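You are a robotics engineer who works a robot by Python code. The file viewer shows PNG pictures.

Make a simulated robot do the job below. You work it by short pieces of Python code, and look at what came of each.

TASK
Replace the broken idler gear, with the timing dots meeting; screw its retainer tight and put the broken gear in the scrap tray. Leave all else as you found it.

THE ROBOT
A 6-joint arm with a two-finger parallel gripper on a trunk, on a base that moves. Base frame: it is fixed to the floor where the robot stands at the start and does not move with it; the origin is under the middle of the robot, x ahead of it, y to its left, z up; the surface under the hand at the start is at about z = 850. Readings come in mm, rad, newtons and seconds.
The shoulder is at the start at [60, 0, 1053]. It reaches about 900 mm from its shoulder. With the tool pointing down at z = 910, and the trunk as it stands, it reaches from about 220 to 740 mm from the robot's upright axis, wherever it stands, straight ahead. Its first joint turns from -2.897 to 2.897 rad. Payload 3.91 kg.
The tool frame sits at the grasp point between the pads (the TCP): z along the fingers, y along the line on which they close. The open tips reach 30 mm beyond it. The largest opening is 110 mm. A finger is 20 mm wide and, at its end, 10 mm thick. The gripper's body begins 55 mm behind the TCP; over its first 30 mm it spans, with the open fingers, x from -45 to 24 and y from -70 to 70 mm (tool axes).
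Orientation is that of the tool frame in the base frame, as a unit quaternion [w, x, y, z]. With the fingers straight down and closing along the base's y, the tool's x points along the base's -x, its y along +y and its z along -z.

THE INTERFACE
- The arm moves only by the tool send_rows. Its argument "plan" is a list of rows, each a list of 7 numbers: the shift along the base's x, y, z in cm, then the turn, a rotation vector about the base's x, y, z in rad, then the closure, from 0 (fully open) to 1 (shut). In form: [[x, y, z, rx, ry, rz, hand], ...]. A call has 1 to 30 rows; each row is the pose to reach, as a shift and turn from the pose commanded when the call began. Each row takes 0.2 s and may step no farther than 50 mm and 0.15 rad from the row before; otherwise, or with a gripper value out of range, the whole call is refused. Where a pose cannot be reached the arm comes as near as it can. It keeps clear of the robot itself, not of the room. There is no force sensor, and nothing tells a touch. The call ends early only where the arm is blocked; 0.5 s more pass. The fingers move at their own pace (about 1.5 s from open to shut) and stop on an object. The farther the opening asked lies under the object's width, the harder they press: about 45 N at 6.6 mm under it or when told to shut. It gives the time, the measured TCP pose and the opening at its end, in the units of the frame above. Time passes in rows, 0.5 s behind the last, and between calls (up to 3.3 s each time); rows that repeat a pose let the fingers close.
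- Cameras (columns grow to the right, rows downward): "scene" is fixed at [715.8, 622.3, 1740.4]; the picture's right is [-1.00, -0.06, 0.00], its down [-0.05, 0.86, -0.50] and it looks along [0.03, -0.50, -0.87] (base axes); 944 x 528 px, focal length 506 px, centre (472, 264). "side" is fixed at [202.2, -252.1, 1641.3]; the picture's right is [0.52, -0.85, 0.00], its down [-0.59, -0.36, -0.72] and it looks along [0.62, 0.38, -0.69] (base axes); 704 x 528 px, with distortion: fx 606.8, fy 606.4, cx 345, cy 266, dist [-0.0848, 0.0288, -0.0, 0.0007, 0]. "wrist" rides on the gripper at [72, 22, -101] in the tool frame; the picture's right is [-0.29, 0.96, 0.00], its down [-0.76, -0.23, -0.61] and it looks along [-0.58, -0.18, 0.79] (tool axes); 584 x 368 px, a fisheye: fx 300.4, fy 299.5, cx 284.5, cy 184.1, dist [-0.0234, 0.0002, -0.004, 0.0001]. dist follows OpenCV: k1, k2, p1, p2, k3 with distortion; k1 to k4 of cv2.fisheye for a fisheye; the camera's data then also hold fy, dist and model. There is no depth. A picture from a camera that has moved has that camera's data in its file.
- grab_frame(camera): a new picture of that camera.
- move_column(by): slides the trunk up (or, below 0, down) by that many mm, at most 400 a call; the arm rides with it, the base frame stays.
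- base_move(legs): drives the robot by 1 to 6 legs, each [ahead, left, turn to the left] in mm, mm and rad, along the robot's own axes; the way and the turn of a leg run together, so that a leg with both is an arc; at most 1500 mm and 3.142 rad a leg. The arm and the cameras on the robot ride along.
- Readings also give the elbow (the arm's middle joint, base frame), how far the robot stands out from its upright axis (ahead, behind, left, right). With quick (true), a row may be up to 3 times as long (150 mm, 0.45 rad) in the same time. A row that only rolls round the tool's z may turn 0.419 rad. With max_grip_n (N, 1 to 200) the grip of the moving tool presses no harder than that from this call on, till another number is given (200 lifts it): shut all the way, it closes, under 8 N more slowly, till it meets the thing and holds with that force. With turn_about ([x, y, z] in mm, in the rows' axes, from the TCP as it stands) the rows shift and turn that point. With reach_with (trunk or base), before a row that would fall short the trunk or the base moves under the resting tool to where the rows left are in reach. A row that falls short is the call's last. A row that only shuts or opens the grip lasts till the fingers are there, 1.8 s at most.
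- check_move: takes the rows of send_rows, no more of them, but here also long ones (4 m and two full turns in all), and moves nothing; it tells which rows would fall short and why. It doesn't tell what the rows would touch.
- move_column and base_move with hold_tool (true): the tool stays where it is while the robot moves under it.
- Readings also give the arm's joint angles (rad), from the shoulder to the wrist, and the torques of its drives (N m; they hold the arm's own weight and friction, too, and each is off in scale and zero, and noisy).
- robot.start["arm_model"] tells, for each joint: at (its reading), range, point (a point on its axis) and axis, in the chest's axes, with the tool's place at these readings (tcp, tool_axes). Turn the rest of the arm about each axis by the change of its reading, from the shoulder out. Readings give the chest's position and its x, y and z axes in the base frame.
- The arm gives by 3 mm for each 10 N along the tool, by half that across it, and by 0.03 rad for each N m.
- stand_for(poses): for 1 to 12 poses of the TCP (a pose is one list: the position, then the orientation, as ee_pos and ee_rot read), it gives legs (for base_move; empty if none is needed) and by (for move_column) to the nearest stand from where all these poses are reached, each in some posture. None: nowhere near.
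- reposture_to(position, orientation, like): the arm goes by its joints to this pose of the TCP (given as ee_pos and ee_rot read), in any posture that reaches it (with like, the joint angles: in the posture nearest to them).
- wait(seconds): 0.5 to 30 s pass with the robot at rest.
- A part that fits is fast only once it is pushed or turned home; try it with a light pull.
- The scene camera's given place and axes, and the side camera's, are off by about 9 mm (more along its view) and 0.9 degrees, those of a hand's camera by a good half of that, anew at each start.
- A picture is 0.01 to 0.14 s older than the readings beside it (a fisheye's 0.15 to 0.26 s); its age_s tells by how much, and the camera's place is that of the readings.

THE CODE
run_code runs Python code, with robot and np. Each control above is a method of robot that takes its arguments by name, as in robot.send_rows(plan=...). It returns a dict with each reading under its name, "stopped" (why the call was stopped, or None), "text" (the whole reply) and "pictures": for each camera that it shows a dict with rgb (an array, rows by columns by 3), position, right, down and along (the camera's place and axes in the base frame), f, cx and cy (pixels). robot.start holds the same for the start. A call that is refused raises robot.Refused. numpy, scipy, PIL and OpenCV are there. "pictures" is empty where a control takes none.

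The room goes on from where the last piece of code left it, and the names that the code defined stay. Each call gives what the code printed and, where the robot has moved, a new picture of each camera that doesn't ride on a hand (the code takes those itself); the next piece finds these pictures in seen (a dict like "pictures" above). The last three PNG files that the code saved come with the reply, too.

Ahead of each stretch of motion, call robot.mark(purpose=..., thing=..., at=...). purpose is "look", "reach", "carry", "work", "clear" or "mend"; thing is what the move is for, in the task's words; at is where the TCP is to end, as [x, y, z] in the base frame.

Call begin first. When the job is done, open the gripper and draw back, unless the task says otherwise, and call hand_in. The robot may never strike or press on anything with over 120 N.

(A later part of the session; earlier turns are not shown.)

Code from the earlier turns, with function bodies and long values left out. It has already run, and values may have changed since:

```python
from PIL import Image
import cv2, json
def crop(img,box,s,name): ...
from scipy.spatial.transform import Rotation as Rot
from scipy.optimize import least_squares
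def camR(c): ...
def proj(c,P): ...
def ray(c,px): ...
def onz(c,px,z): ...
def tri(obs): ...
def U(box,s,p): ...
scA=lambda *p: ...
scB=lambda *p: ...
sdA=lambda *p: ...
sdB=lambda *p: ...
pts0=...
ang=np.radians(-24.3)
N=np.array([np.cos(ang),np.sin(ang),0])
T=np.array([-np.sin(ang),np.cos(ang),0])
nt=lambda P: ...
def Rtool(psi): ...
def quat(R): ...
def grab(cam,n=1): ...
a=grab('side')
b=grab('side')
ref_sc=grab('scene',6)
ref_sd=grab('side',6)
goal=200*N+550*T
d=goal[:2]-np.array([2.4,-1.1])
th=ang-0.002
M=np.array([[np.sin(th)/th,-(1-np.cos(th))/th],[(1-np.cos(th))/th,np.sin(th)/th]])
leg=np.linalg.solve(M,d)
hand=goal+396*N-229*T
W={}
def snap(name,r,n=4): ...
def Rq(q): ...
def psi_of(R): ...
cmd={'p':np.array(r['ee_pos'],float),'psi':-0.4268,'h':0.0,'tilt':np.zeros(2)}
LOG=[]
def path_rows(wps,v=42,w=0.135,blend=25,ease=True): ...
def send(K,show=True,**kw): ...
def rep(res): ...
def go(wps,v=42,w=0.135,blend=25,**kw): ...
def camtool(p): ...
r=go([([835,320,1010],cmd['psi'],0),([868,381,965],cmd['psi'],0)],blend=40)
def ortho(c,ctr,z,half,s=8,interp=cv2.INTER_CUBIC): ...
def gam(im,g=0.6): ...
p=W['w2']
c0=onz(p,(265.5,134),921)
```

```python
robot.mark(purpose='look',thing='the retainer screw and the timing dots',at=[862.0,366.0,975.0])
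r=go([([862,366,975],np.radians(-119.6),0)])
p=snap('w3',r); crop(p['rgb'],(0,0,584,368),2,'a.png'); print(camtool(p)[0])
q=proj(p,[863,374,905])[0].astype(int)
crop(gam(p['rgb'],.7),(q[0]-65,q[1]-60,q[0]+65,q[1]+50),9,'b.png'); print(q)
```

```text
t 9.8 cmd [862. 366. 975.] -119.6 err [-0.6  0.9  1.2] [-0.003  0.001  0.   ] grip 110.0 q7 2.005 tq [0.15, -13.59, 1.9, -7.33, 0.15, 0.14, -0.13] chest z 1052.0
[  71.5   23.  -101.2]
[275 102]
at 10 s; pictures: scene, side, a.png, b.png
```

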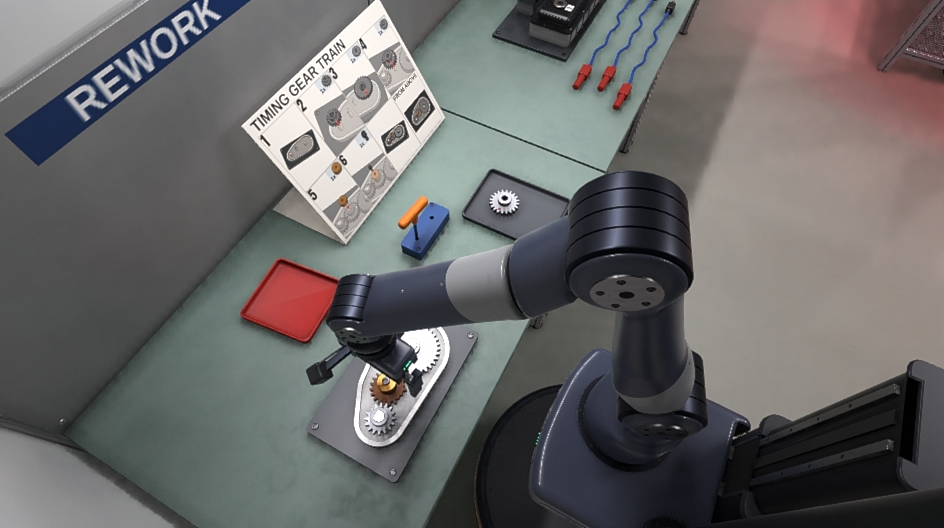

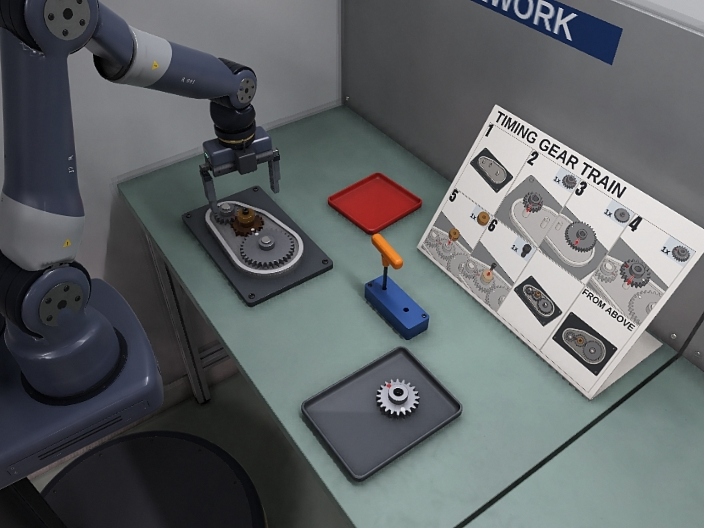

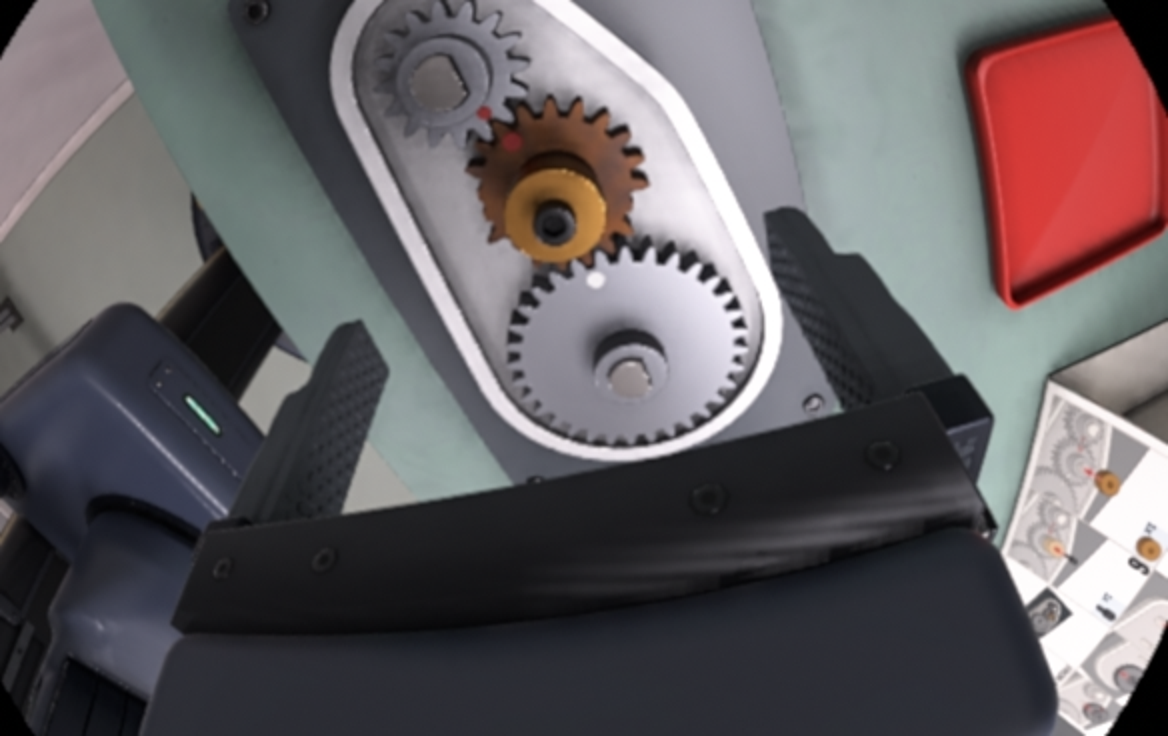

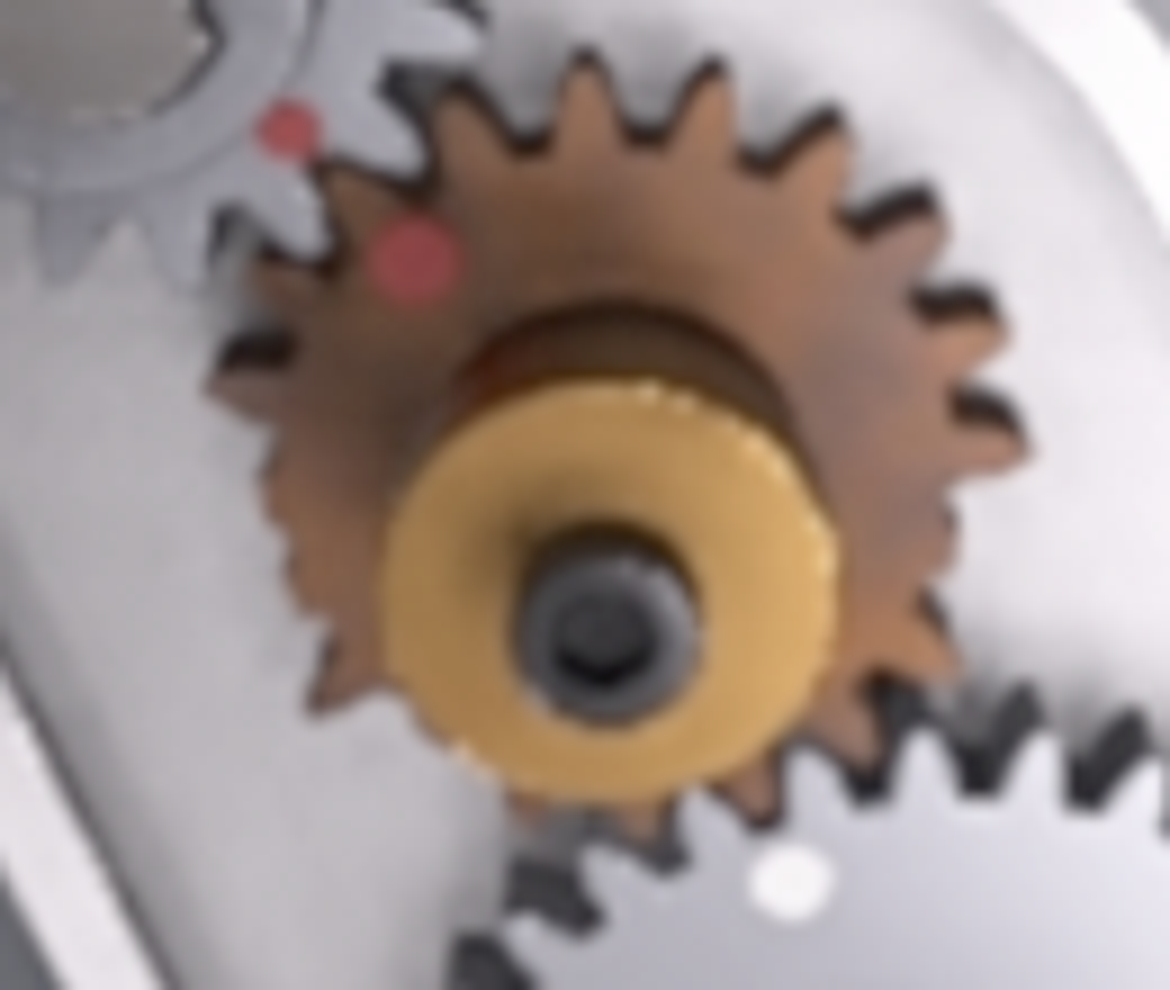

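```python
robot.mark(purpose='reach',thing='the hex key',at=[851.0,70.0,1030.0])
r=go([([858,290,1030],cmd['psi'],0.15),([851,70,1030],cmd['psi'],0.55)],blend=50)
p=snap('w4',r); crop(p['rgb'],(0,0,584,368),2,'a.png'); print(camtool(p)[0])
```

```text
t 13.4 cmd [ 851.   70. 1030.] -119.6 err [ 0.9  1.4 -1.7] [-0.003  0.001  0.   ] grip 49.5 q7 1.389 tq [-0.55, -18.51, 1.67, -7.81, 0.18, 0.03, -0.06] chest z 1053.2
[  72.8   24.1 -102.1]
at 13 s; pictures: scene, side, a.png
```

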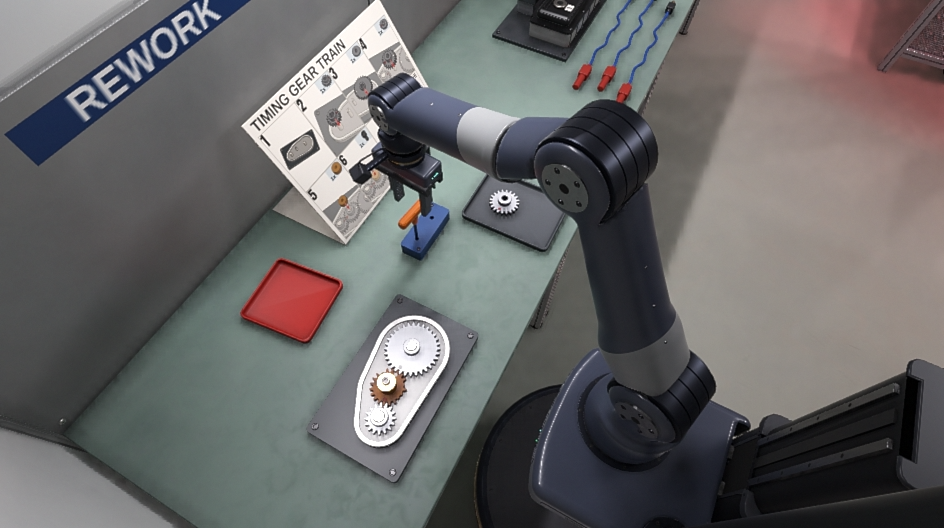

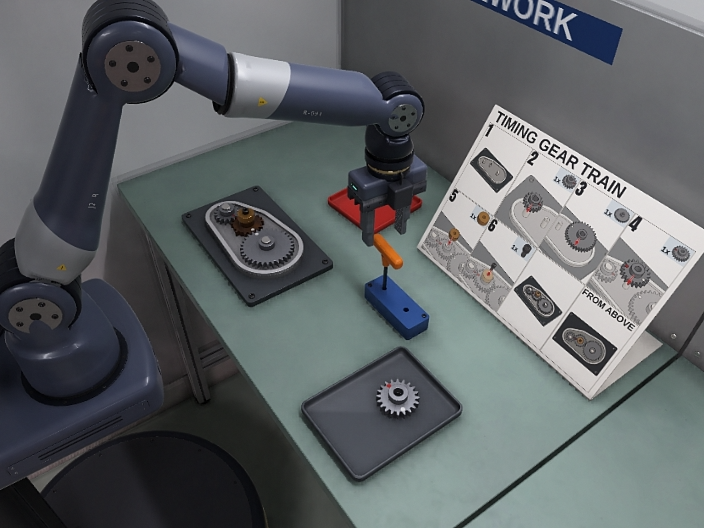

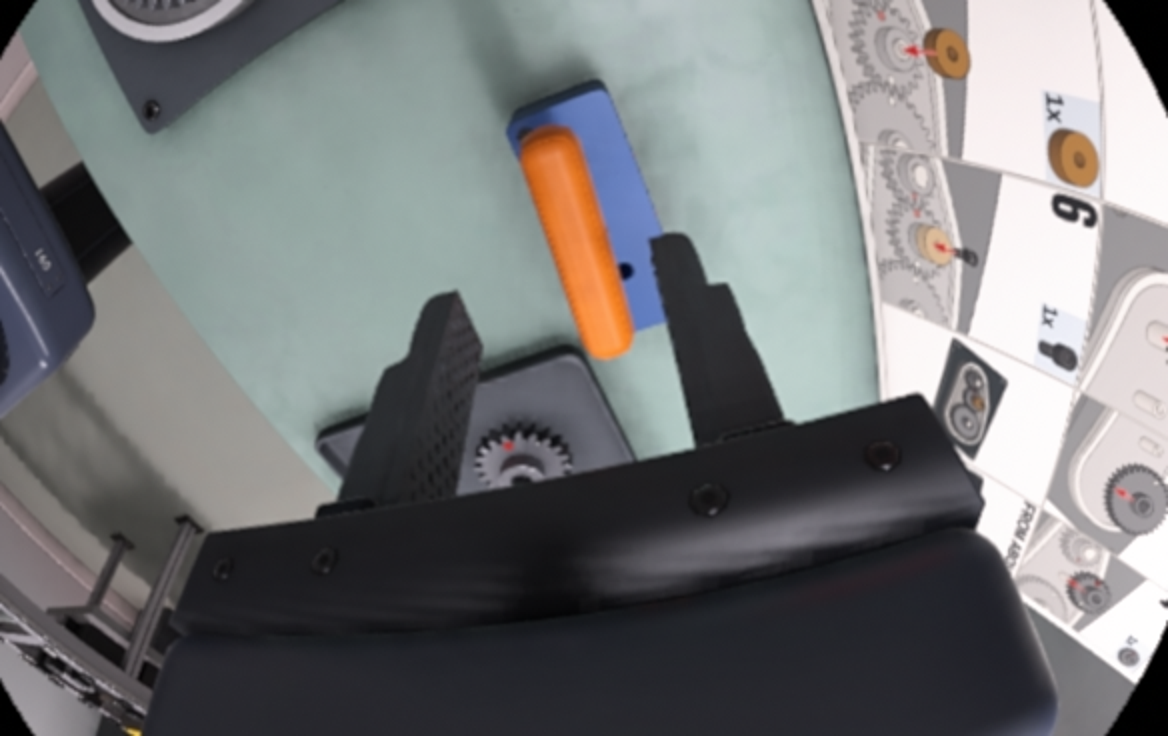

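```python
from PIL import ImageDraw
from scipy.ndimage import map_coordinates, gaussian_filter1d
V={'sc':ref_sc,'sd':ref_sd,**W}
def montage(items,name,half=12,s=9,g=.65,cols=6):
    """items: (label,rgb,px)"""
    n=len(items); sz=2*half*s; rows=(n+cols-1)//cols
    M=Image.new('RGB',(sz*min(cols,n),sz*rows)); 
    for i,(lab,rgb,px) in enumerate(items):
        u=(np.arange(sz)+.5)/s-half
        X,Y=np.meshgrid(px[0]+u,px[1]+u)
        im=Image.fromarray(gam(cv2.remap(rgb,X.astype(np.float32),Y.astype(np.float32),cv2.INTER_CUBIC),g)); d=ImageDraw.Draw(im); m=sz/2-.5
        d.line([m-6,m,m+6,m],fill=(0,255,0)); d.line([m,m-6,m,m+6],fill=(0,255,0)); d.text((3,3),lab,fill=(255,255,0)); d.rectangle([0,0,sz-1,sz-1],outline=(0,0,0))
        M.paste(im,((i%cols)*sz,(i//cols)*sz))
    M.save(name)
h2=lambda x,y:np.array([(x+.5)/2-.5,(y+.5)/2-.5])
OB={}
for k,(a,b) in pts0.items():
    if k not in('hA','hB'): OB[('sc',k)]=a; OB[('sd',k)]=b
OB.update({('w1','b2'):h2(946,13),('w1','b1'):h2(957,261),('w1','big'):h2(1087,150),('w1','hole'):h2(686,397),('w1','keyhole'):h2(785,375),('w1','h1'):h2(647,427),('w1','new'):h2(421,292),('w1','newred'):h2(464,271),('w1','bigw'):h2(1112,140),('w1','idw'):h2(1125,139),
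('w2','b2'):h2(143,178),('w2','screw'):U((205,55),9,(552,725)),('w2','small'):h2(682,155),('w2','smr'):U((205,55),9,(982,267)),('w2','idr'):U((205,55),9,(823,366)),('w2','idw'):U((205,55),9,(287,616)),('w2','ret'):U((205,55),9,(556,672)),('w2','big'):h2(330,308),('w2','hole'):h2(138,533),('w2','h2'):h2(188,510),('w2','keyhole'):h2(184,529),
('w3','b3'):h2(257,9),('w3','b1'):h2(814,404),('w3','screw'):U((210,42),9,(606,636)),('w3','small'):h2(440,82),('w3','smr'):U((210,42),9,(289,130)),('w3','idr'):U((210,42),9,(414,260)),('w3','bigw'):U((210,42),9,(791,882)),('w3','ret'):U((210,42),9,(610,592)),('w3','big'):h2(631,379),
('w4','b2'):h2(152,109),('w4','hole'):h2(626,271),('w4','newred'):h2(508,446),
('sd','idw'):sdA(497,356),('sd','bigw'):sdA(520,384),('sd','smr'):sdA(381,272),('sc','idr'):scA(476,598)})
ks=[k for k in OB if k[0][0]=='w']
montage([(f'{k[0]} {k[1]}',V[k[0]]['rgb'],OB[k]) for k in ks],'a.png',half=14,s=7,cols=7)
ks=[k for k in OB if k[0][0]=='s']
montage([(f'{k[0]} {k[1]}',V[k[0]]['rgb'],OB[k]) for k in ks],'b.png',half=8,s=12,cols=7)
```

```text
at 13 s; pictures: a.png, b.png
```

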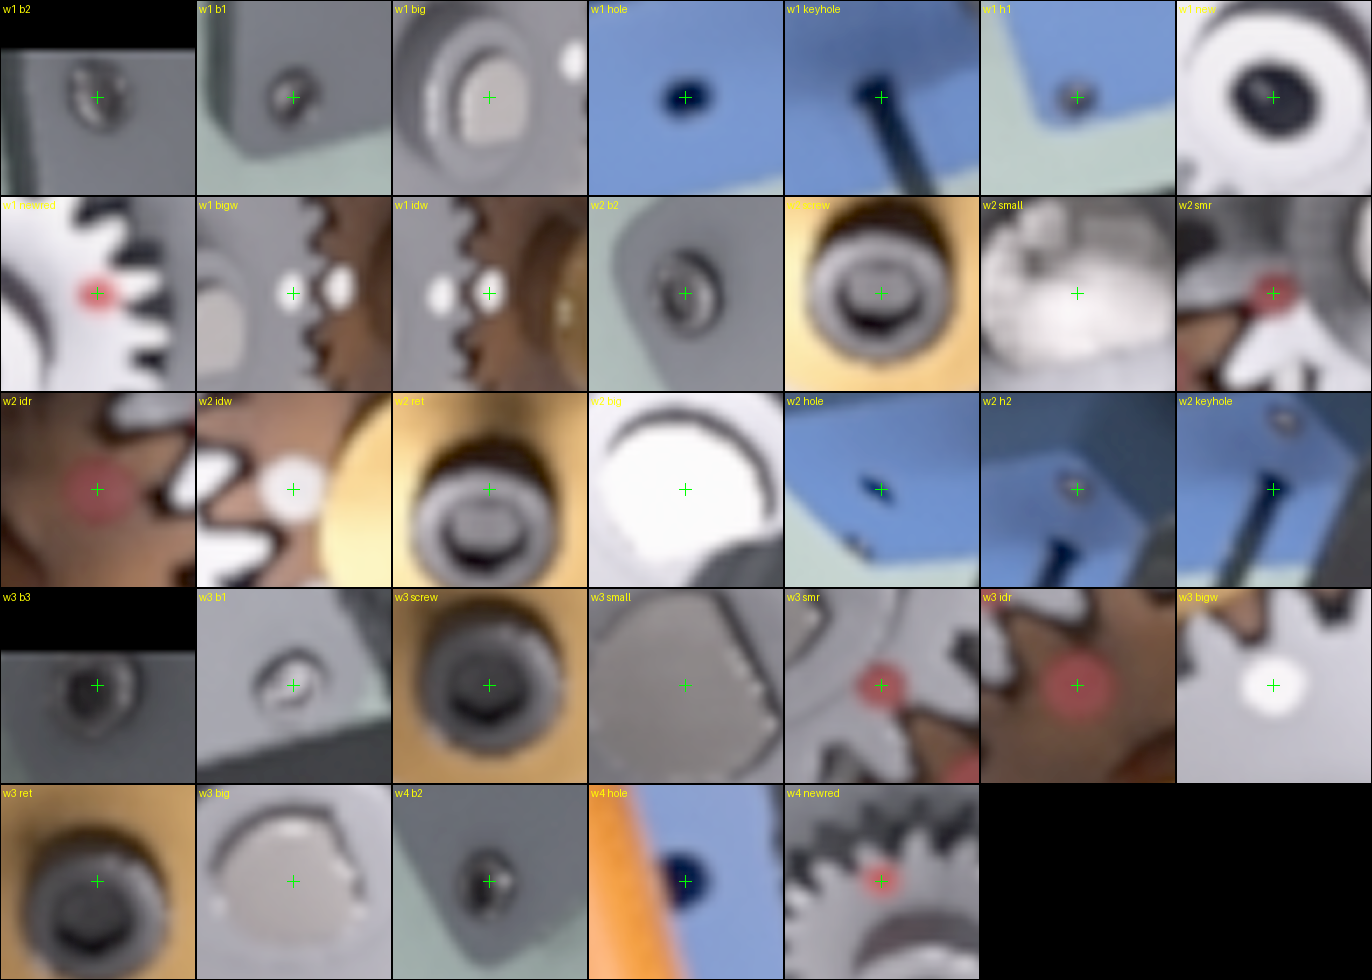

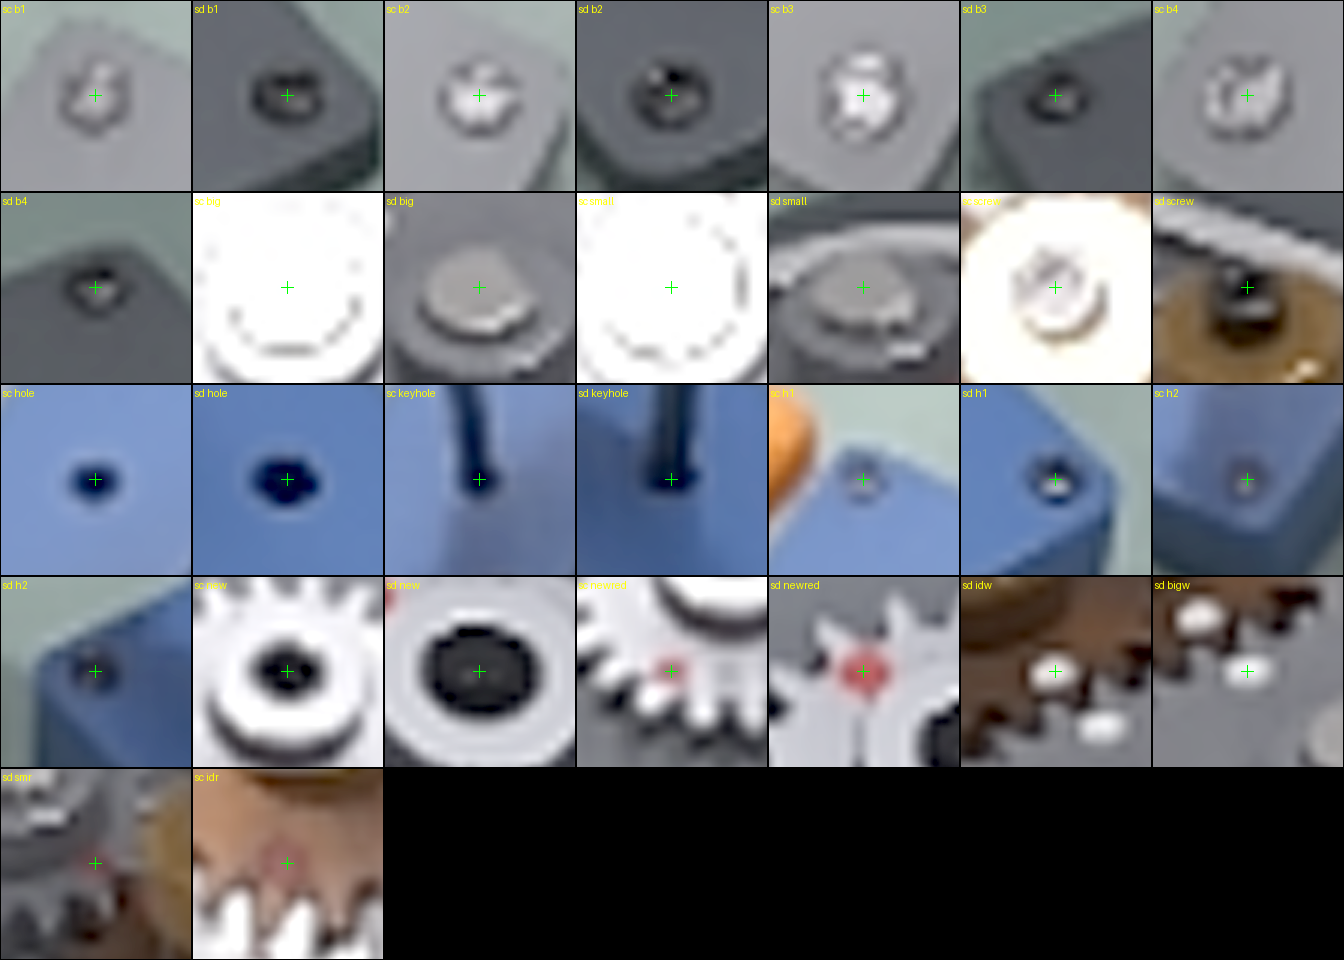

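```python
W['w1']['cmd']=(np.array([671.4,51.6,1042.2]),-0.4268)
W['w2']['cmd']=(np.array([868,381,965.]),-0.4268)
W['w3']['cmd']=(np.array([862,366,975.]),np.radians(-119.6))
W['w4']['cmd']=(np.array([851,70,1030.]),np.radians(-119.6))
def snap(name,r,n=4):
    p=grab('wrist',n); p['ee_pos']=np.array(r['ee_pos']); p['ee_rot']=np.array(r['ee_rot']); p['r']={k:v for k,v in r.items() if k not in('pictures','text')}
    p['cmd']=(cmd['p'].copy(),cmd['psi']); W[name]=p; V[name]=p; return p
Rm0=Rot.from_matrix([(Rq(W[k]['ee_rot']).inv().as_matrix()@camR(W[k]).T) for k in W]).mean()
tm0=np.array([72,22,-101.])
print(Rm0.as_matrix().T.round(4))
def posemeas(p):
    Rc=Rot.from_matrix(camR(p).T)*Rm0.inv(); pc=p['position']-Rc.apply(tm0)
    R0=Rtool(p['cmd'][1])
    return p['ee_pos']-p['cmd'][0],pc-p['cmd'][0],(Rq(p['ee_rot'])*R0.inv()).as_rotvec(),(Rc*R0.inv()).as_rotvec()
for k in W:
    a,b,c,d=posemeas(W[k]); print(k,a.round(1),b.round(1),(c*1e3).round(1),(d*1e3).round(1))
SIG={'big':1.0,'small':1.0,'keyhole':.6,'b1':.5,'b2':.5,'b3':.6,'b4':.5,'h1':.5,'h2':.5}
PT={}; CAL={'m':np.zeros(6),'sc':np.zeros(6),'sd':np.zeros(6),'off':np.zeros(3)}; DP={}
TOOLPT={}   # observations of points fixed in the tool: (pixel, tool point, sigma)
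def fixedcam(k,x):
    c=dict(V[k] if k in V else k); R=Rot.from_rotvec(x[3:]).as_matrix()@camR(c).T
    c['position']=np.array(c['position'])+x[:3]; c['right'],c['down'],c['along']=R.T; return c
def wristcam(base,p,R,m):
    c=dict(base); Rc=(R*Rot.from_rotvec(m[3:])*Rm0).as_matrix(); c['position']=p+R.apply(tm0+m[:3]); c['right'],c['down'],c['along']=Rc.T; return c
def wpose(k,dp): return V[k]['cmd'][0]+dp[:3],Rot.from_rotvec(dp[3:])*Rtool(V[k]['cmd'][1])
def cam(k):
    if k in('sc','sd'): return fixedcam(k,CAL[k])
    if k in DP: dp=DP[k]
    else:
        a,b,c,d=posemeas(V[k]); dp=np.r_[((a+b)/2-CAL['off'])*.35,(c+d)/2*.6]
    return wristcam(V[k],*wpose(k,dp),CAL['m'])
def fx(k,rgb):
    c=cam(k); c['rgb']=rgb; return c
def toolcam(): return wristcam(W['w1'],np.zeros(3),Rot.identity(),CAL['m'])
def BA(extra=None,verbose=True,spos=.5,srot=.002):
    names=sorted({k[1] for k in OB if sum(q[1]==k[1] for q in OB)>=2}); views=sorted({k[0] for k in OB if k[0][0]=='w'})
    for n in names:
        if n not in PT: PT[n]=tri([(cam(k[0]),OB[k]) for k in OB if k[1]==n])[0]
    x0=np.r_[CAL['m'],CAL['sc'],CAL['sd'],CAL['off'],np.concatenate([DP.get(v,np.zeros(6)) for v in views]),np.concatenate([PT[n] for n in names])]
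    PM={v:posemeas(V[v]) for v in views}; byv={v:[k[1] for k in OB if k[0]==v and k[1] in names] for v in views+['sc','sd']}
    def unpack(x): return x[:6],x[6:12],x[12:18],x[18:21],dict(zip(views,x[21:21+6*len(views)].reshape(-1,6))),dict(zip(names,x[21+6*len(views):].reshape(-1,3)))
    def f(x,show=False):
        m,a,b,off,dp,P=unpack(x); R=[m[:3]/3,m[3:]/.006,a[:3]/7,a[3:]/.01,b[:3]/7,b[3:]/.01,off/1.]
        C={'sc':fixedcam('sc',a),'sd':fixedcam('sd',b)}
        for v in views:
            C[v]=wristcam(V[v],*wpose(v,dp[v]),m); e1,e2,r1,r2=PM[v]; k=V[v].get('loose',1)
            R+=[dp[v][:3]/spos/k,dp[v][3:]/srot/k,(e1-off-dp[v][:3])/.8,(e2-off-dp[v][:3])/.8,(r1-dp[v][3:])/.002,(r2-dp[v][3:])/.002]
        for v,ns in byv.items():
            e=proj(C[v],[P[n] for n in ns])-np.array([OB[(v,n)] for n in ns]); s=np.array([SIG.get(n,.25) for n in ns])
            R.append((e/s[:,None]).ravel())
            if show: print(v,{n:tuple(np.round(q,1).tolist()) for n,q in zip(ns,e)})
        if TOOLPT:
            tc=wristcam(W['w1'],np.zeros(3),Rot.identity(),m)
            for n,(px,Q,s) in TOOLPT.items():
                e=proj(tc,Q)[0]-px; R.append(e/s)
                if show: print(n,e.round(1))
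        if extra: R.append(np.array(extra(P)))
        return np.concatenate(R)
    sol=least_squares(f,x0,x_scale='jac',loss='soft_l1',f_scale=2)
    m,a,b,off,dp,P=unpack(sol.x); CAL.update(m=m,sc=a,sd=b,off=off); DP.update(dp); PT.update(P)
    cov=np.linalg.inv(sol.jac.T@sol.jac); sg=unpack(np.sqrt(np.diag(cov)))
    if verbose:
        f(sol.x,True)
        for v in views: print(v,dp[v][:3].round(2),(dp[v][3:]*1e3).round(1))
    print('cost',round(sol.cost,1),'mount',m[:3].round(2),(m[3:]*1e3).round(1),'+-',sg[0][:3].round(2),(sg[0][3:]*1e3).round(1),'off',off.round(2))
    for n in names: print(n,P[n].round(2),sg[5][n].round(2))
def extra(P): return [(P[a][2]-P[b][2])/.2 for a,b in[('b1','b2'),('b2','b3'),('b3','b4'),('idr','idw'),('idr','smr'),('idr','bigw'),('hole','keyhole'),('h1','h2')]]+list((P['ret']-P['screw'])[:2]/.3)
BA(extra)
```

```text
[[-2.904e-01  9.569e-01 -1.000e-04]
 [-7.598e-01 -2.306e-01 -6.079e-01]
 [-5.817e-01 -1.764e-01  7.940e-01]]
w1 [0. 0. 0.] [ 2.9  1.1 -1.5] [ 0.4  2.  -0.6] [-1.5  0.2 -0.4]
w2 [0.7 0.4 0.6] [ 0.7  1.  -0.3] [ 0.4  2.  -0.6] [ 1.4  1.2 -0.6]
w3 [-0.6  0.9  1.2] [0.2 0.1 1.3] [-2.7  0.7  0.2] [-1.8 -0.7 -0.1]
w4 [ 0.9  1.4 -1.7] [ 3.1  1.2 -0.7] [-2.7  0.7  0.2] [-1.3  1.   0.5]
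w1 {'b2': (0.3, -0.1), 'b1': (-0.1, 0.0), 'big': (0.6, 1.0), 'hole': (0.1, 0.3), 'keyhole': (-1.0, -0.3), 'h1': (-0.1, 0.1), 'new': (0.1, -0.0), 'newred': (0.1, -0.1), 'bigw': (-0.2, -0.2), 'idw': (0.1, 0.0)}
w2 {'b2': (0.0, -0.1), 'screw': (-0.1, 0.2), 'small': (0.2, -0.1), 'smr': (0.1, 0.0), 'idr': (0.1, -0.1), 'idw': (-0.0, -0.0), 'ret': (-0.0, 0.1), 'big': (-0.4, -0.3), 'hole': (-0.2, 0.1), 'h2': (-0.2, -0.2), 'keyhole': (0.7, -0.8)}
w3 {'b3': (-0.2, 0.3), 'b1': (0.1, -0.4), 'screw': (0.0, -0.1), 'small': (-0.1, 0.1), 'smr': (-0.0, 0.1), 'idr': (-0.0, 0.1), 'bigw': (0.1, -0.0), 'ret': (-0.1, -0.1), 'big': (0.3, -0.4)}
w4 {'b2': (0.1, 0.1), 'hole': (-0.1, -0.0), 'newred': (0.1, 0.1)}
sc {'b1': (0.5, 0.0), 'b2': (0.2, -0.0), 'b3': (-0.4, 0.1), 'b4': (0.2, 0.1), 'big': (0.9, 0.4), 'small': (-0.1, -0.2), 'screw': (0.2, 0.1), 'hole': (-0.2, 0.2), 'keyhole': (-0.3, 0.0), 'h1': (0.0, 0.2), 'h2': (-0.2, 0.1), 'new': (0.1, -0.0), 'newred': (-0.0, -0.2), 'idr': (-0.2, -0.2)}
sd {'b1': (-0.0, 0.1), 'b2': (0.3, 0.0), 'b3': (0.3, -0.5), 'b4': (0.2, -0.2), 'big': (-0.2, 0.5), 'small': (0.6, 0.1), 'screw': (-0.4, 0.1), 'hole': (-0.0, 0.2), 'keyhole': (0.1, -0.5), 'h1': (-0.1, -0.1), 'h2': (0.2, -0.1), 'new': (0.1, -0.0), 'newred': (-0.1, -0.0), 'idw': (0.1, -0.0), 'bigw': (-0.1, -0.1), 'smr': (0.1, 0.1)}
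w1 [ 0.22  0.05 -0.32] [-0.3  0.6 -0.4]
w2 [-0.06 -0.07  0.43] [ 0.8  1.2 -1.5]
w3 [-0.26  0.03  0.29] [-1.2  0.   0.9]
w4 [ 0.32  0.17 -0.41] [-1.6  0.8  0.7]
cost 36.6 mount [ 2.88  2.92 -0.99] [ 0.4  1.6 -6.6] +- [0.67 0.51 2.74] [1.7 2.6 1.6] off [ 0.73  0.67 -0.13]
b1 [870.9  197.09 858.44] [0.58 0.6  2.83]
b2 [730.88 259.13 858.39] [0.5  0.54 2.83]
b3 [840.98 506.01 858.35] [0.72 0.76 2.84]
b4 [981.2  443.   858.34] [1.05 0.96 2.85]
big [832.71 300.7  893.49] [0.64 0.79 2.94]
bigw [848.78 336.43 879.74] [0.45 0.44 2.81]
h1 [833.23 -22.98 875.69] [0.85 0.71 2.98]
h2 [848.21  88.4  875.7 ] [0.68 0.83 2.98]
hole [830.32   8.58 874.65] [0.5  0.47 2.94]
idr [867.34 394.86 879.68] [0.45 0.43 2.82]
idw [855.7  350.56 879.66] [0.44 0.44 2.82]
keyhole [854.94  63.63 874.73] [0.76 0.76 2.94]
new [679.4  -56.34 872.78] [0.62 0.64 2.98]
newred [689.33 -35.46 861.38] [0.58 0.55 2.97]
ret [865.14 372.   903.98] [0.43 0.42 2.83]
screw [865.2  372.09 911.87] [0.43 0.41 2.81]
small [871.16 426.26 893.79] [0.63 0.62 3.07]
smr [868.84 408.64 879.68] [0.46 0.45 2.82]
at 13 s; pictures: none, as the robot has not moved
```

```python
def overlay(rgb,c,lines,box,s,name=None,g=.55,col=(0,255,0)):
    im=Image.fromarray(gam(rgb,g)).crop(box); im=im.resize((im.width*s,im.height*s),Image.BICUBIC); d=ImageDraw.Draw(im)
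    for L in lines:
        q=(proj(c,L)-np.array(box[:2])+.5)*s-.5
        if len(q)==1: d.ellipse([q[0,0]-2,q[0,1]-2,q[0,0]+2,q[0,1]+2],outline=col)
        else: d.line([tuple(a) for a in q],fill=col)
    if name: im.save(name)
    return im
def seg(a,b,n=12): return np.linspace(np.array(a,float),np.array(b,float),n)
def fingers(w):
    L=[]
    for sgn in(1,-1):
        y=sgn*w/2
        L+=[seg([10,y,-30],[10,y,30]),seg([10,y,30],[-10,y,30]),seg([-10,y,30],[-10,y,-30]),seg([10,y,30],[10,y+sgn*10,30])]
    return L
tc=toolcam()
overlay(W['w1']['rgb'],tc,fingers(110),(110,90,480,280),4,'a.png')
overlay(W['w4']['rgb'],tc,fingers(49.5),(170,100,400,260),6,'b.png')
```

```text
at 13 s; pictures: a.png, b.png
```

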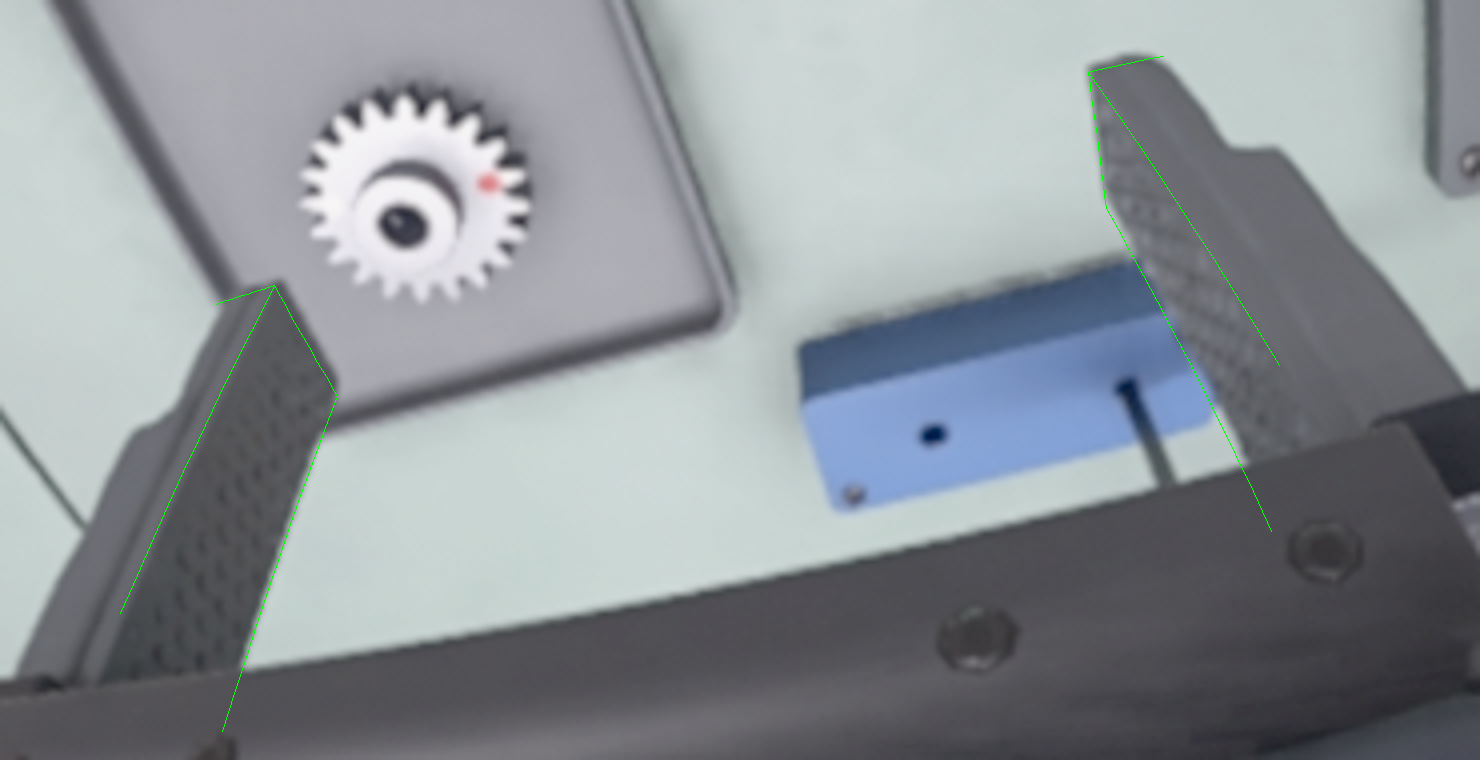

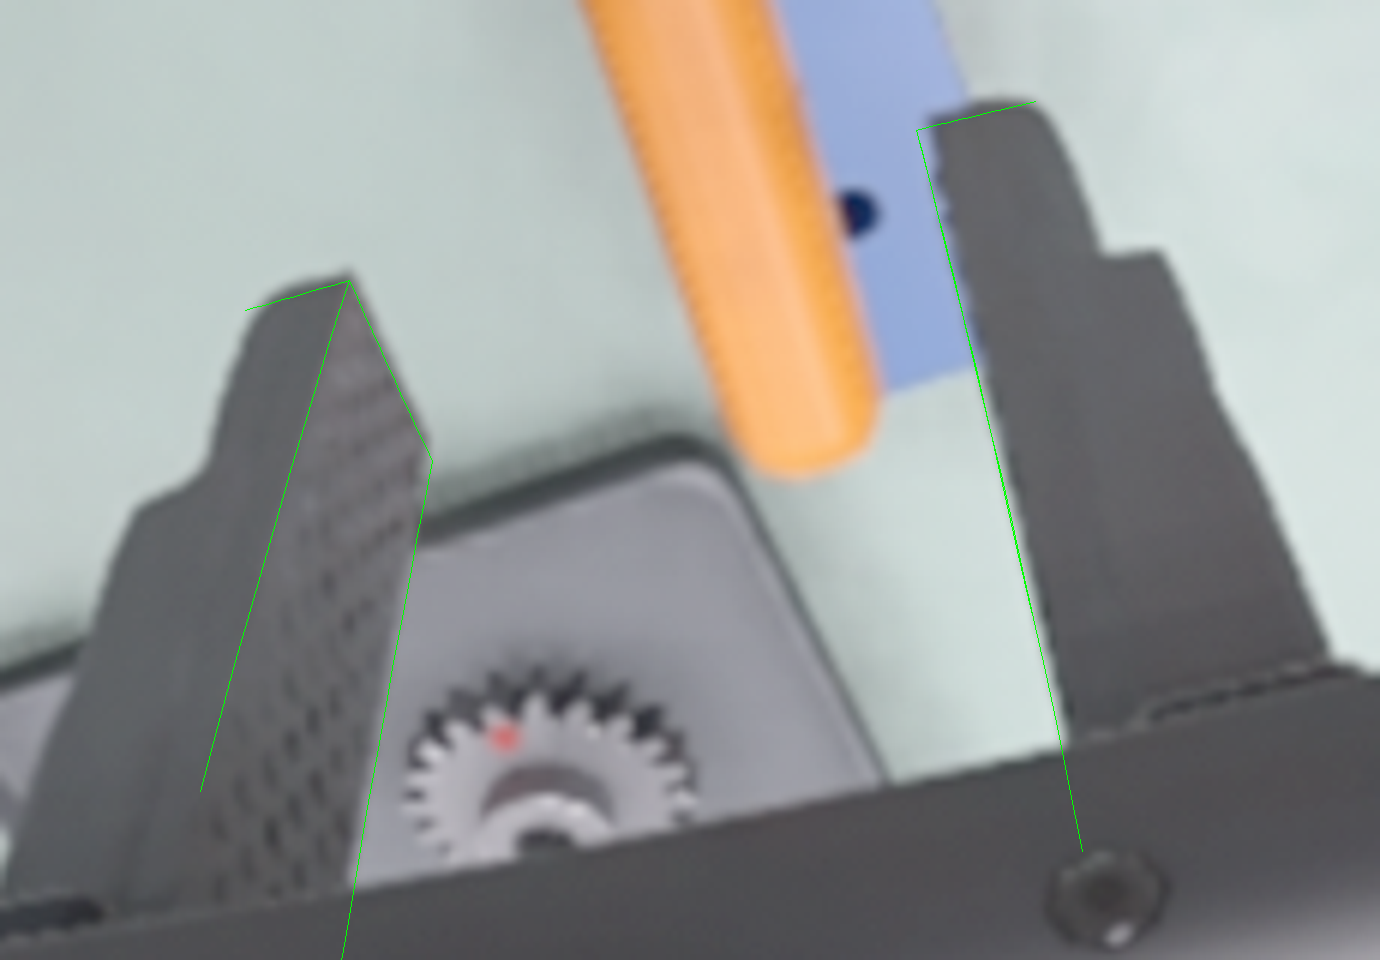

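```python
TOOLPT.update(a=(U((110,90),4,(277,281)),[10,-55,30],.8),b=(U((110,90),4,(340,383)),[-10,-55,30],.8),c=(U((110,90),4,(1086,67)),[10,55,30],.8),
 d=(U((170,100),6,(351,269)),[10,-24.75,30],.8),e=(U((170,100),6,(431,443)),[-10,-24.75,30],.8),f=(U((170,100),6,(925,116)),[10,24.75,30],.8))
BA(extra,verbose=False)
def orange_contour(c,center,rad):
    rgb=c['rgb'].astype(np.float32); s=4
    big=cv2.resize(rgb,None,fx=s,fy=s,interpolation=cv2.INTER_CUBIC)
    o=big[...,0]-big[...,2]; sat=o/(big[...,0]+5)
    m=((sat>.36)&(big[...,0]>big[...,1]*1.2)).astype(np.uint8)
    cs,_=cv2.findContours(m,cv2.RETR_EXTERNAL,cv2.CHAIN_APPROX_NONE)
    q=proj(c,center)[0]
    cs=[k[:,0].astype(float) for k in cs if len(k)>60]
    k=min(cs,key=lambda k:np.linalg.norm(k.mean(0)/s-q))
    return (k[::4]+.5)/s-.5
def sdf_handle(P,x):
    c,yaw,tl,L,Wd,H,rr=x[:3],x[3],x[4],x[5],x[6],x[7],x[8]
    q=(Rot.from_euler('ZY',[yaw,tl]).inv().apply((P-c).reshape(-1,3))).reshape(P.shape)
    d=np.abs(q)-np.array([L/2-rr,Wd/2-rr,H/2-rr])
    return np.linalg.norm(np.maximum(d,0),axis=-1)+np.minimum(d.max(-1),0)-rr
hc=np.array([853,63,963.]); CT={}
for k in('sc','sd','w4','w2'):
    c=cam(k); px=orange_contour(c,hc,0); d=ray(c,px); o=c['position']
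    # drop the neck
    t=((hc-o)@d.T); P=o+d[:,None,:]*(t[:,None]+np.linspace(-70,70,141))[:,:,None]
    neck=(np.hypot(P[...,0]-853.5,P[...,1]-63.5)<9)&(P[...,2]<hc[2]-6)&(P[...,2]>hc[2]-45)
    keep=~neck.any(1) if k!='w4' else np.ones(len(px),bool)
    if k=='w2': keep&=px[:,0]<76
    CT[k]=(px[keep],P[keep],t[keep]/c['f'])
def fh(x): return np.concatenate([sdf_handle(P,x).min(1)/s for px,P,s in CT.values()])
sol=least_squares(fh,np.r_[hc,np.radians(61),0,80,18,18,7],loss='soft_l1',f_scale=.5); HX=sol.x
print(HX.round(2),np.degrees(HX[3:5]),np.std(sol.fun),{k:len(v[0]) for k,v in CT.items()})
ims=[]
for k in CT:
    c=cam(k); q=proj(c,HX[:3])[0].astype(int); h=70 if k=='w4' else 35
    L=[[P[i,np.argmin(sdf_handle(P[i],HX))]] for P in [CT[k][1]] for i in range(0,len(P),3)]+[seg(HX[:3],PT['keyhole'])]
    ims.append(overlay(c['rgb'],c,L,(q[0]-h,q[1]-h,q[0]+h,q[1]+h),280//h,g=.8))
M=Image.new('RGB',(1120,1120))
for i,im in enumerate(ims): M.paste(im,(i%2*560,i//2*560))
M.save('a.png')
```

```text
cost 41.5 mount [ 2.62  2.69 -2.67] [ 0.3  1.9 -7.1] +- [0.49 0.36 0.51] [1.6 2.5 1.5] off [ 0.74  0.67 -0.13]
b1 [870.86 197.02 860.28] [0.56 0.59 0.72]
b2 [730.88 258.93 860.23] [0.47 0.53 0.7 ]
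b3 [840.84 505.72 860.19] [0.67 0.72 0.72]
b4 [980.98 442.8  860.19] [1.02 0.93 0.75]
big [832.66 300.57 895.31] [0.61 0.79 1.1 ]
bigw [848.7  336.28 881.6 ] [0.4  0.42 0.69]
h1 [833.27 -22.97 877.49] [0.83 0.71 1.1 ]
h2 [848.23  88.38 877.49] [0.67 0.83 1.1 ]
hole [830.33   8.58 876.47] [0.48 0.47 0.98]
idr [867.23 394.66 881.55] [0.4  0.39 0.69]
idw [855.62 350.4  881.52] [0.39 0.41 0.7 ]
keyhole [854.95  63.62 876.55] [0.75 0.76 0.99]
new [679.55 -56.38 874.58] [0.59 0.64 1.16]
newred [689.46 -35.5  863.18] [0.54 0.55 1.08]
ret [865.04 371.84 905.86] [0.37 0.38 0.74]
screw [865.1  371.93 913.74] [0.37 0.38 0.7 ]
small [871.03 426.04 895.68] [0.59 0.57 1.41]
smr [868.72 408.43 881.55] [0.41 0.39 0.71]
[ 867.19   76.84 1018.31    1.08   -1.49   84.17    7.49   69.68  -20.38] [ 62.0163175 -85.459901 ] 8.952472591739467 {'sc': 64, 'sd': 257, 'w4': 261, 'w2': 53}
at 13 s; pictures: a.png
```

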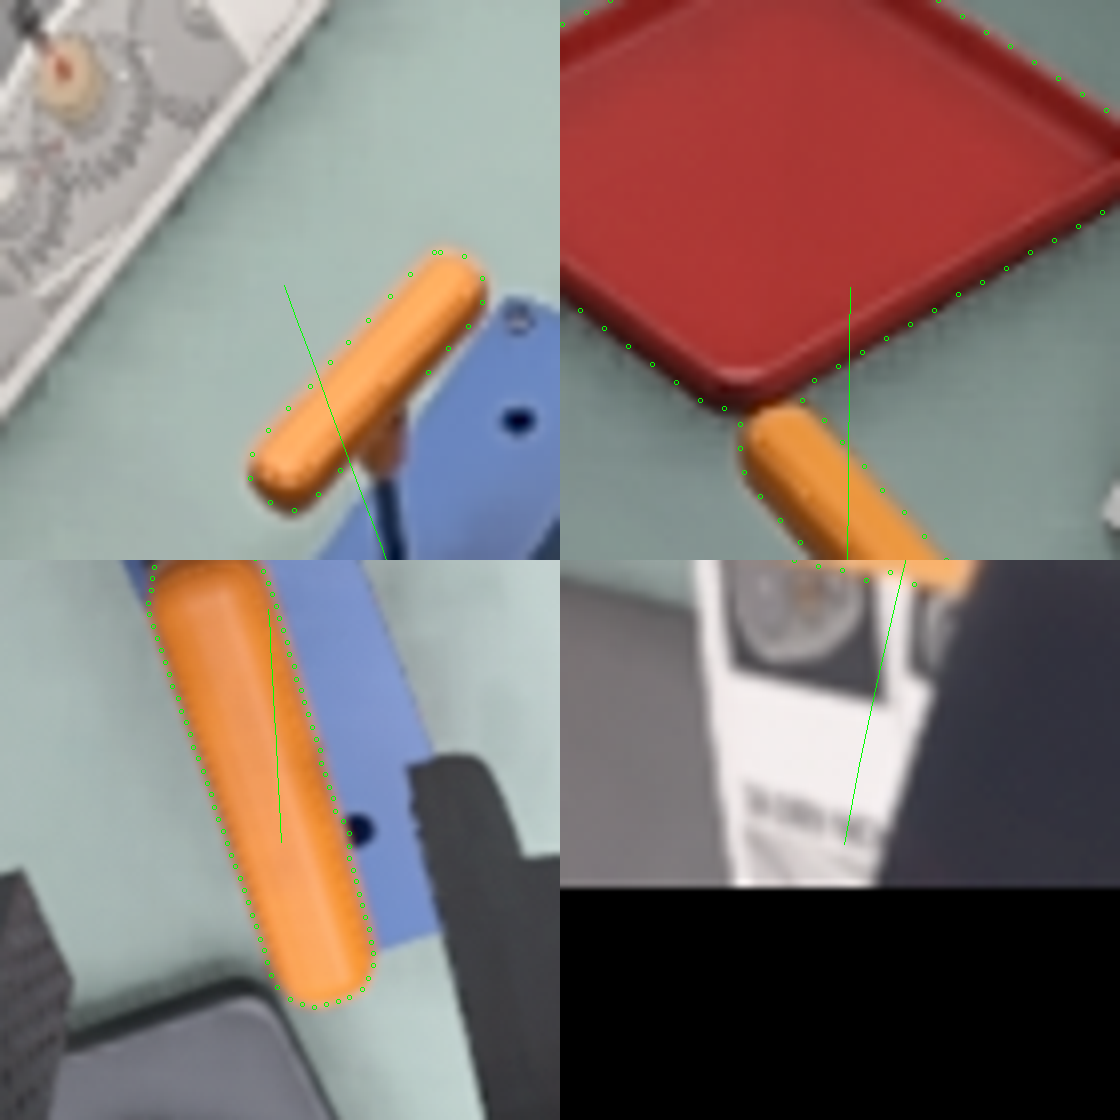

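```python
def orange_contour(c,center,rad=0):
    rgb=c['rgb'].astype(np.float32); s=4
    big=cv2.resize(rgb,None,fx=s,fy=s,interpolation=cv2.INTER_CUBIC)
    sat=(big[...,0]-big[...,2])/(big[...,0]+5)
    m=((sat>.36)&(big[...,0]>big[...,1]*1.2)&(big[...,1]>big[...,2]*1.25)).astype(np.uint8)
    m=cv2.morphologyEx(m,cv2.MORPH_OPEN,np.ones((7,7),np.uint8))
    cs,_=cv2.findContours(m,cv2.RETR_EXTERNAL,cv2.CHAIN_APPROX_NONE)
    q=proj(c,center)[0]
    cs=[k[:,0].astype(float) for k in cs if len(k)>100]
    k=min(cs,key=lambda k:np.linalg.norm(k.mean(0)/s-q))
    return (k[::4]+.5)/s-.5
hc=np.array([853,63,965.]); CT={}
for k in('sc','sd','w4','w2'):
    c=cam(k); px=orange_contour(c,hc,0); d=ray(c,px); o=c['position']
    t=((hc-o)@d.T); P=o+d[:,None,:]*(t[:,None]+np.linspace(-70,70,141))[:,:,None]
    neck=(np.hypot(P[...,0]-853.5,P[...,1]-63.5)<9)&(P[...,2]<hc[2]-6)&(P[...,2]>hc[2]-45)
    keep=~neck.any(1) if k!='w4' else np.ones(len(px),bool)
    if k=='w2': keep&=px[:,0]<76
    CT[k]=(px[keep],P[keep],t[keep]/c['f'])
sol=least_squares(fh,np.r_[hc,np.radians(61),0,80,18,18,7],loss='soft_l1',f_scale=.5); HX=sol.x
print(HX.round(2),np.degrees(HX[3:5]),np.std(sol.fun),{k:len(v[0]) for k,v in CT.items()})
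ims=[]
for k in CT:
    c=cam(k); q=proj(c,HX[:3])[0].astype(int); h=70 if k=='w4' else 35
    L=[[P[i,np.argmin(sdf_handle(P[i],HX))]] for P in [CT[k][1]] for i in range(0,len(P),3)]+[seg(HX[:3],PT['keyhole'])]
    ims.append(overlay(c['rgb'],c,L,(q[0]-h,q[1]-h,q[0]+h,q[1]+h),280//h,g=.8))
M=Image.new('RGB',(1120,1120))
for i,im in enumerate(ims): M.paste(im,(i%2*560,i//2*560))
M.save('a.png')
a=gam(ortho(cam('w2'),PT['screw'],PT['screw'][2],9,30),.8); b=gam(ortho(cam('w3'),PT['screw'],PT['screw'][2],9,30),.5)
b=np.clip((b.astype(float)-60)*2,0,255).astype(np.uint8)
Image.fromarray(np.hstack([a,b])).save('b.png')
```

```text
[ 8.5375e+02  6.4240e+01  9.6734e+02  1.0500e+00 -2.0000e-02  7.8610e+01
  1.6710e+01  1.8700e+01  6.8600e+00] [60.12328156 -1.25159871] 0.4015762262249068 {'sc': 65, 'sd': 74, 'w4': 259, 'w2': 52}
at 13 s; pictures: a.png, b.png
```

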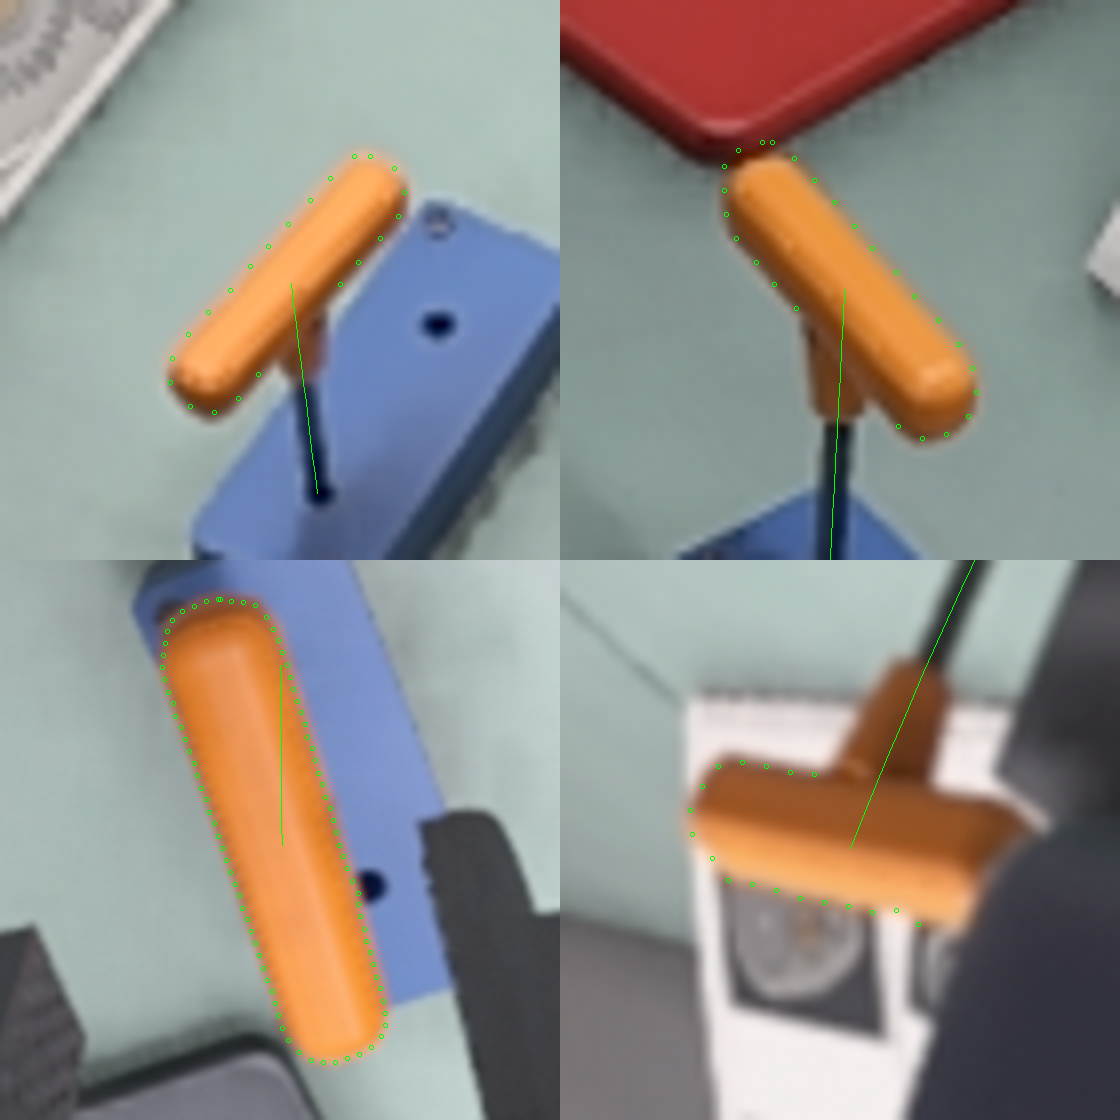

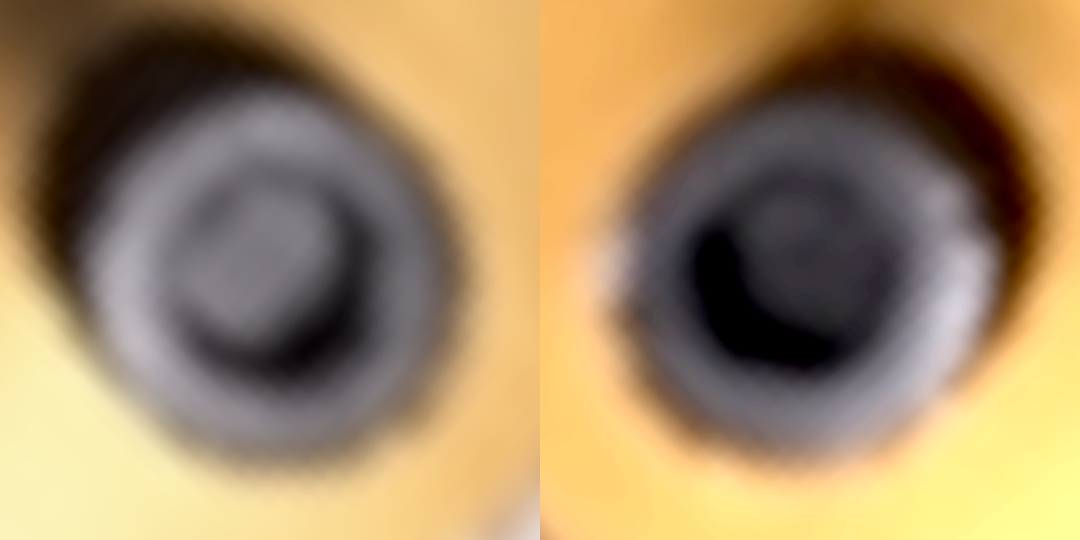

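```python
KEYG=np.array([854.0,64.1,967.0]); KPSI=np.radians(-119.9)
robot.mark(purpose='reach',thing='the hex key',at=KEYG.tolist())
K=path_rows([([853.5,65,1000],KPSI,0.62),(KEYG,KPSI,0.7)],v=25)
K=np.vstack([K,np.r_[KEYG,KPSI,1.0]])
r=send(K)
p=snap('w5',r); crop(p['rgb'],(0,0,584,368),2,'a.png')
```

```text
t 15.4 cmd [854.   64.1 967. ] -119.9 err [ 1.2  0.8 -1.5] [ 0.003 -0.001 -0.002] grip 17.3 q7 1.389 tq [-0.24, -18.74, 2.25, -7.42, 0.14, -0.03, -0.13] chest z 1053.2
at 15 s; pictures: scene, side, a.png
```

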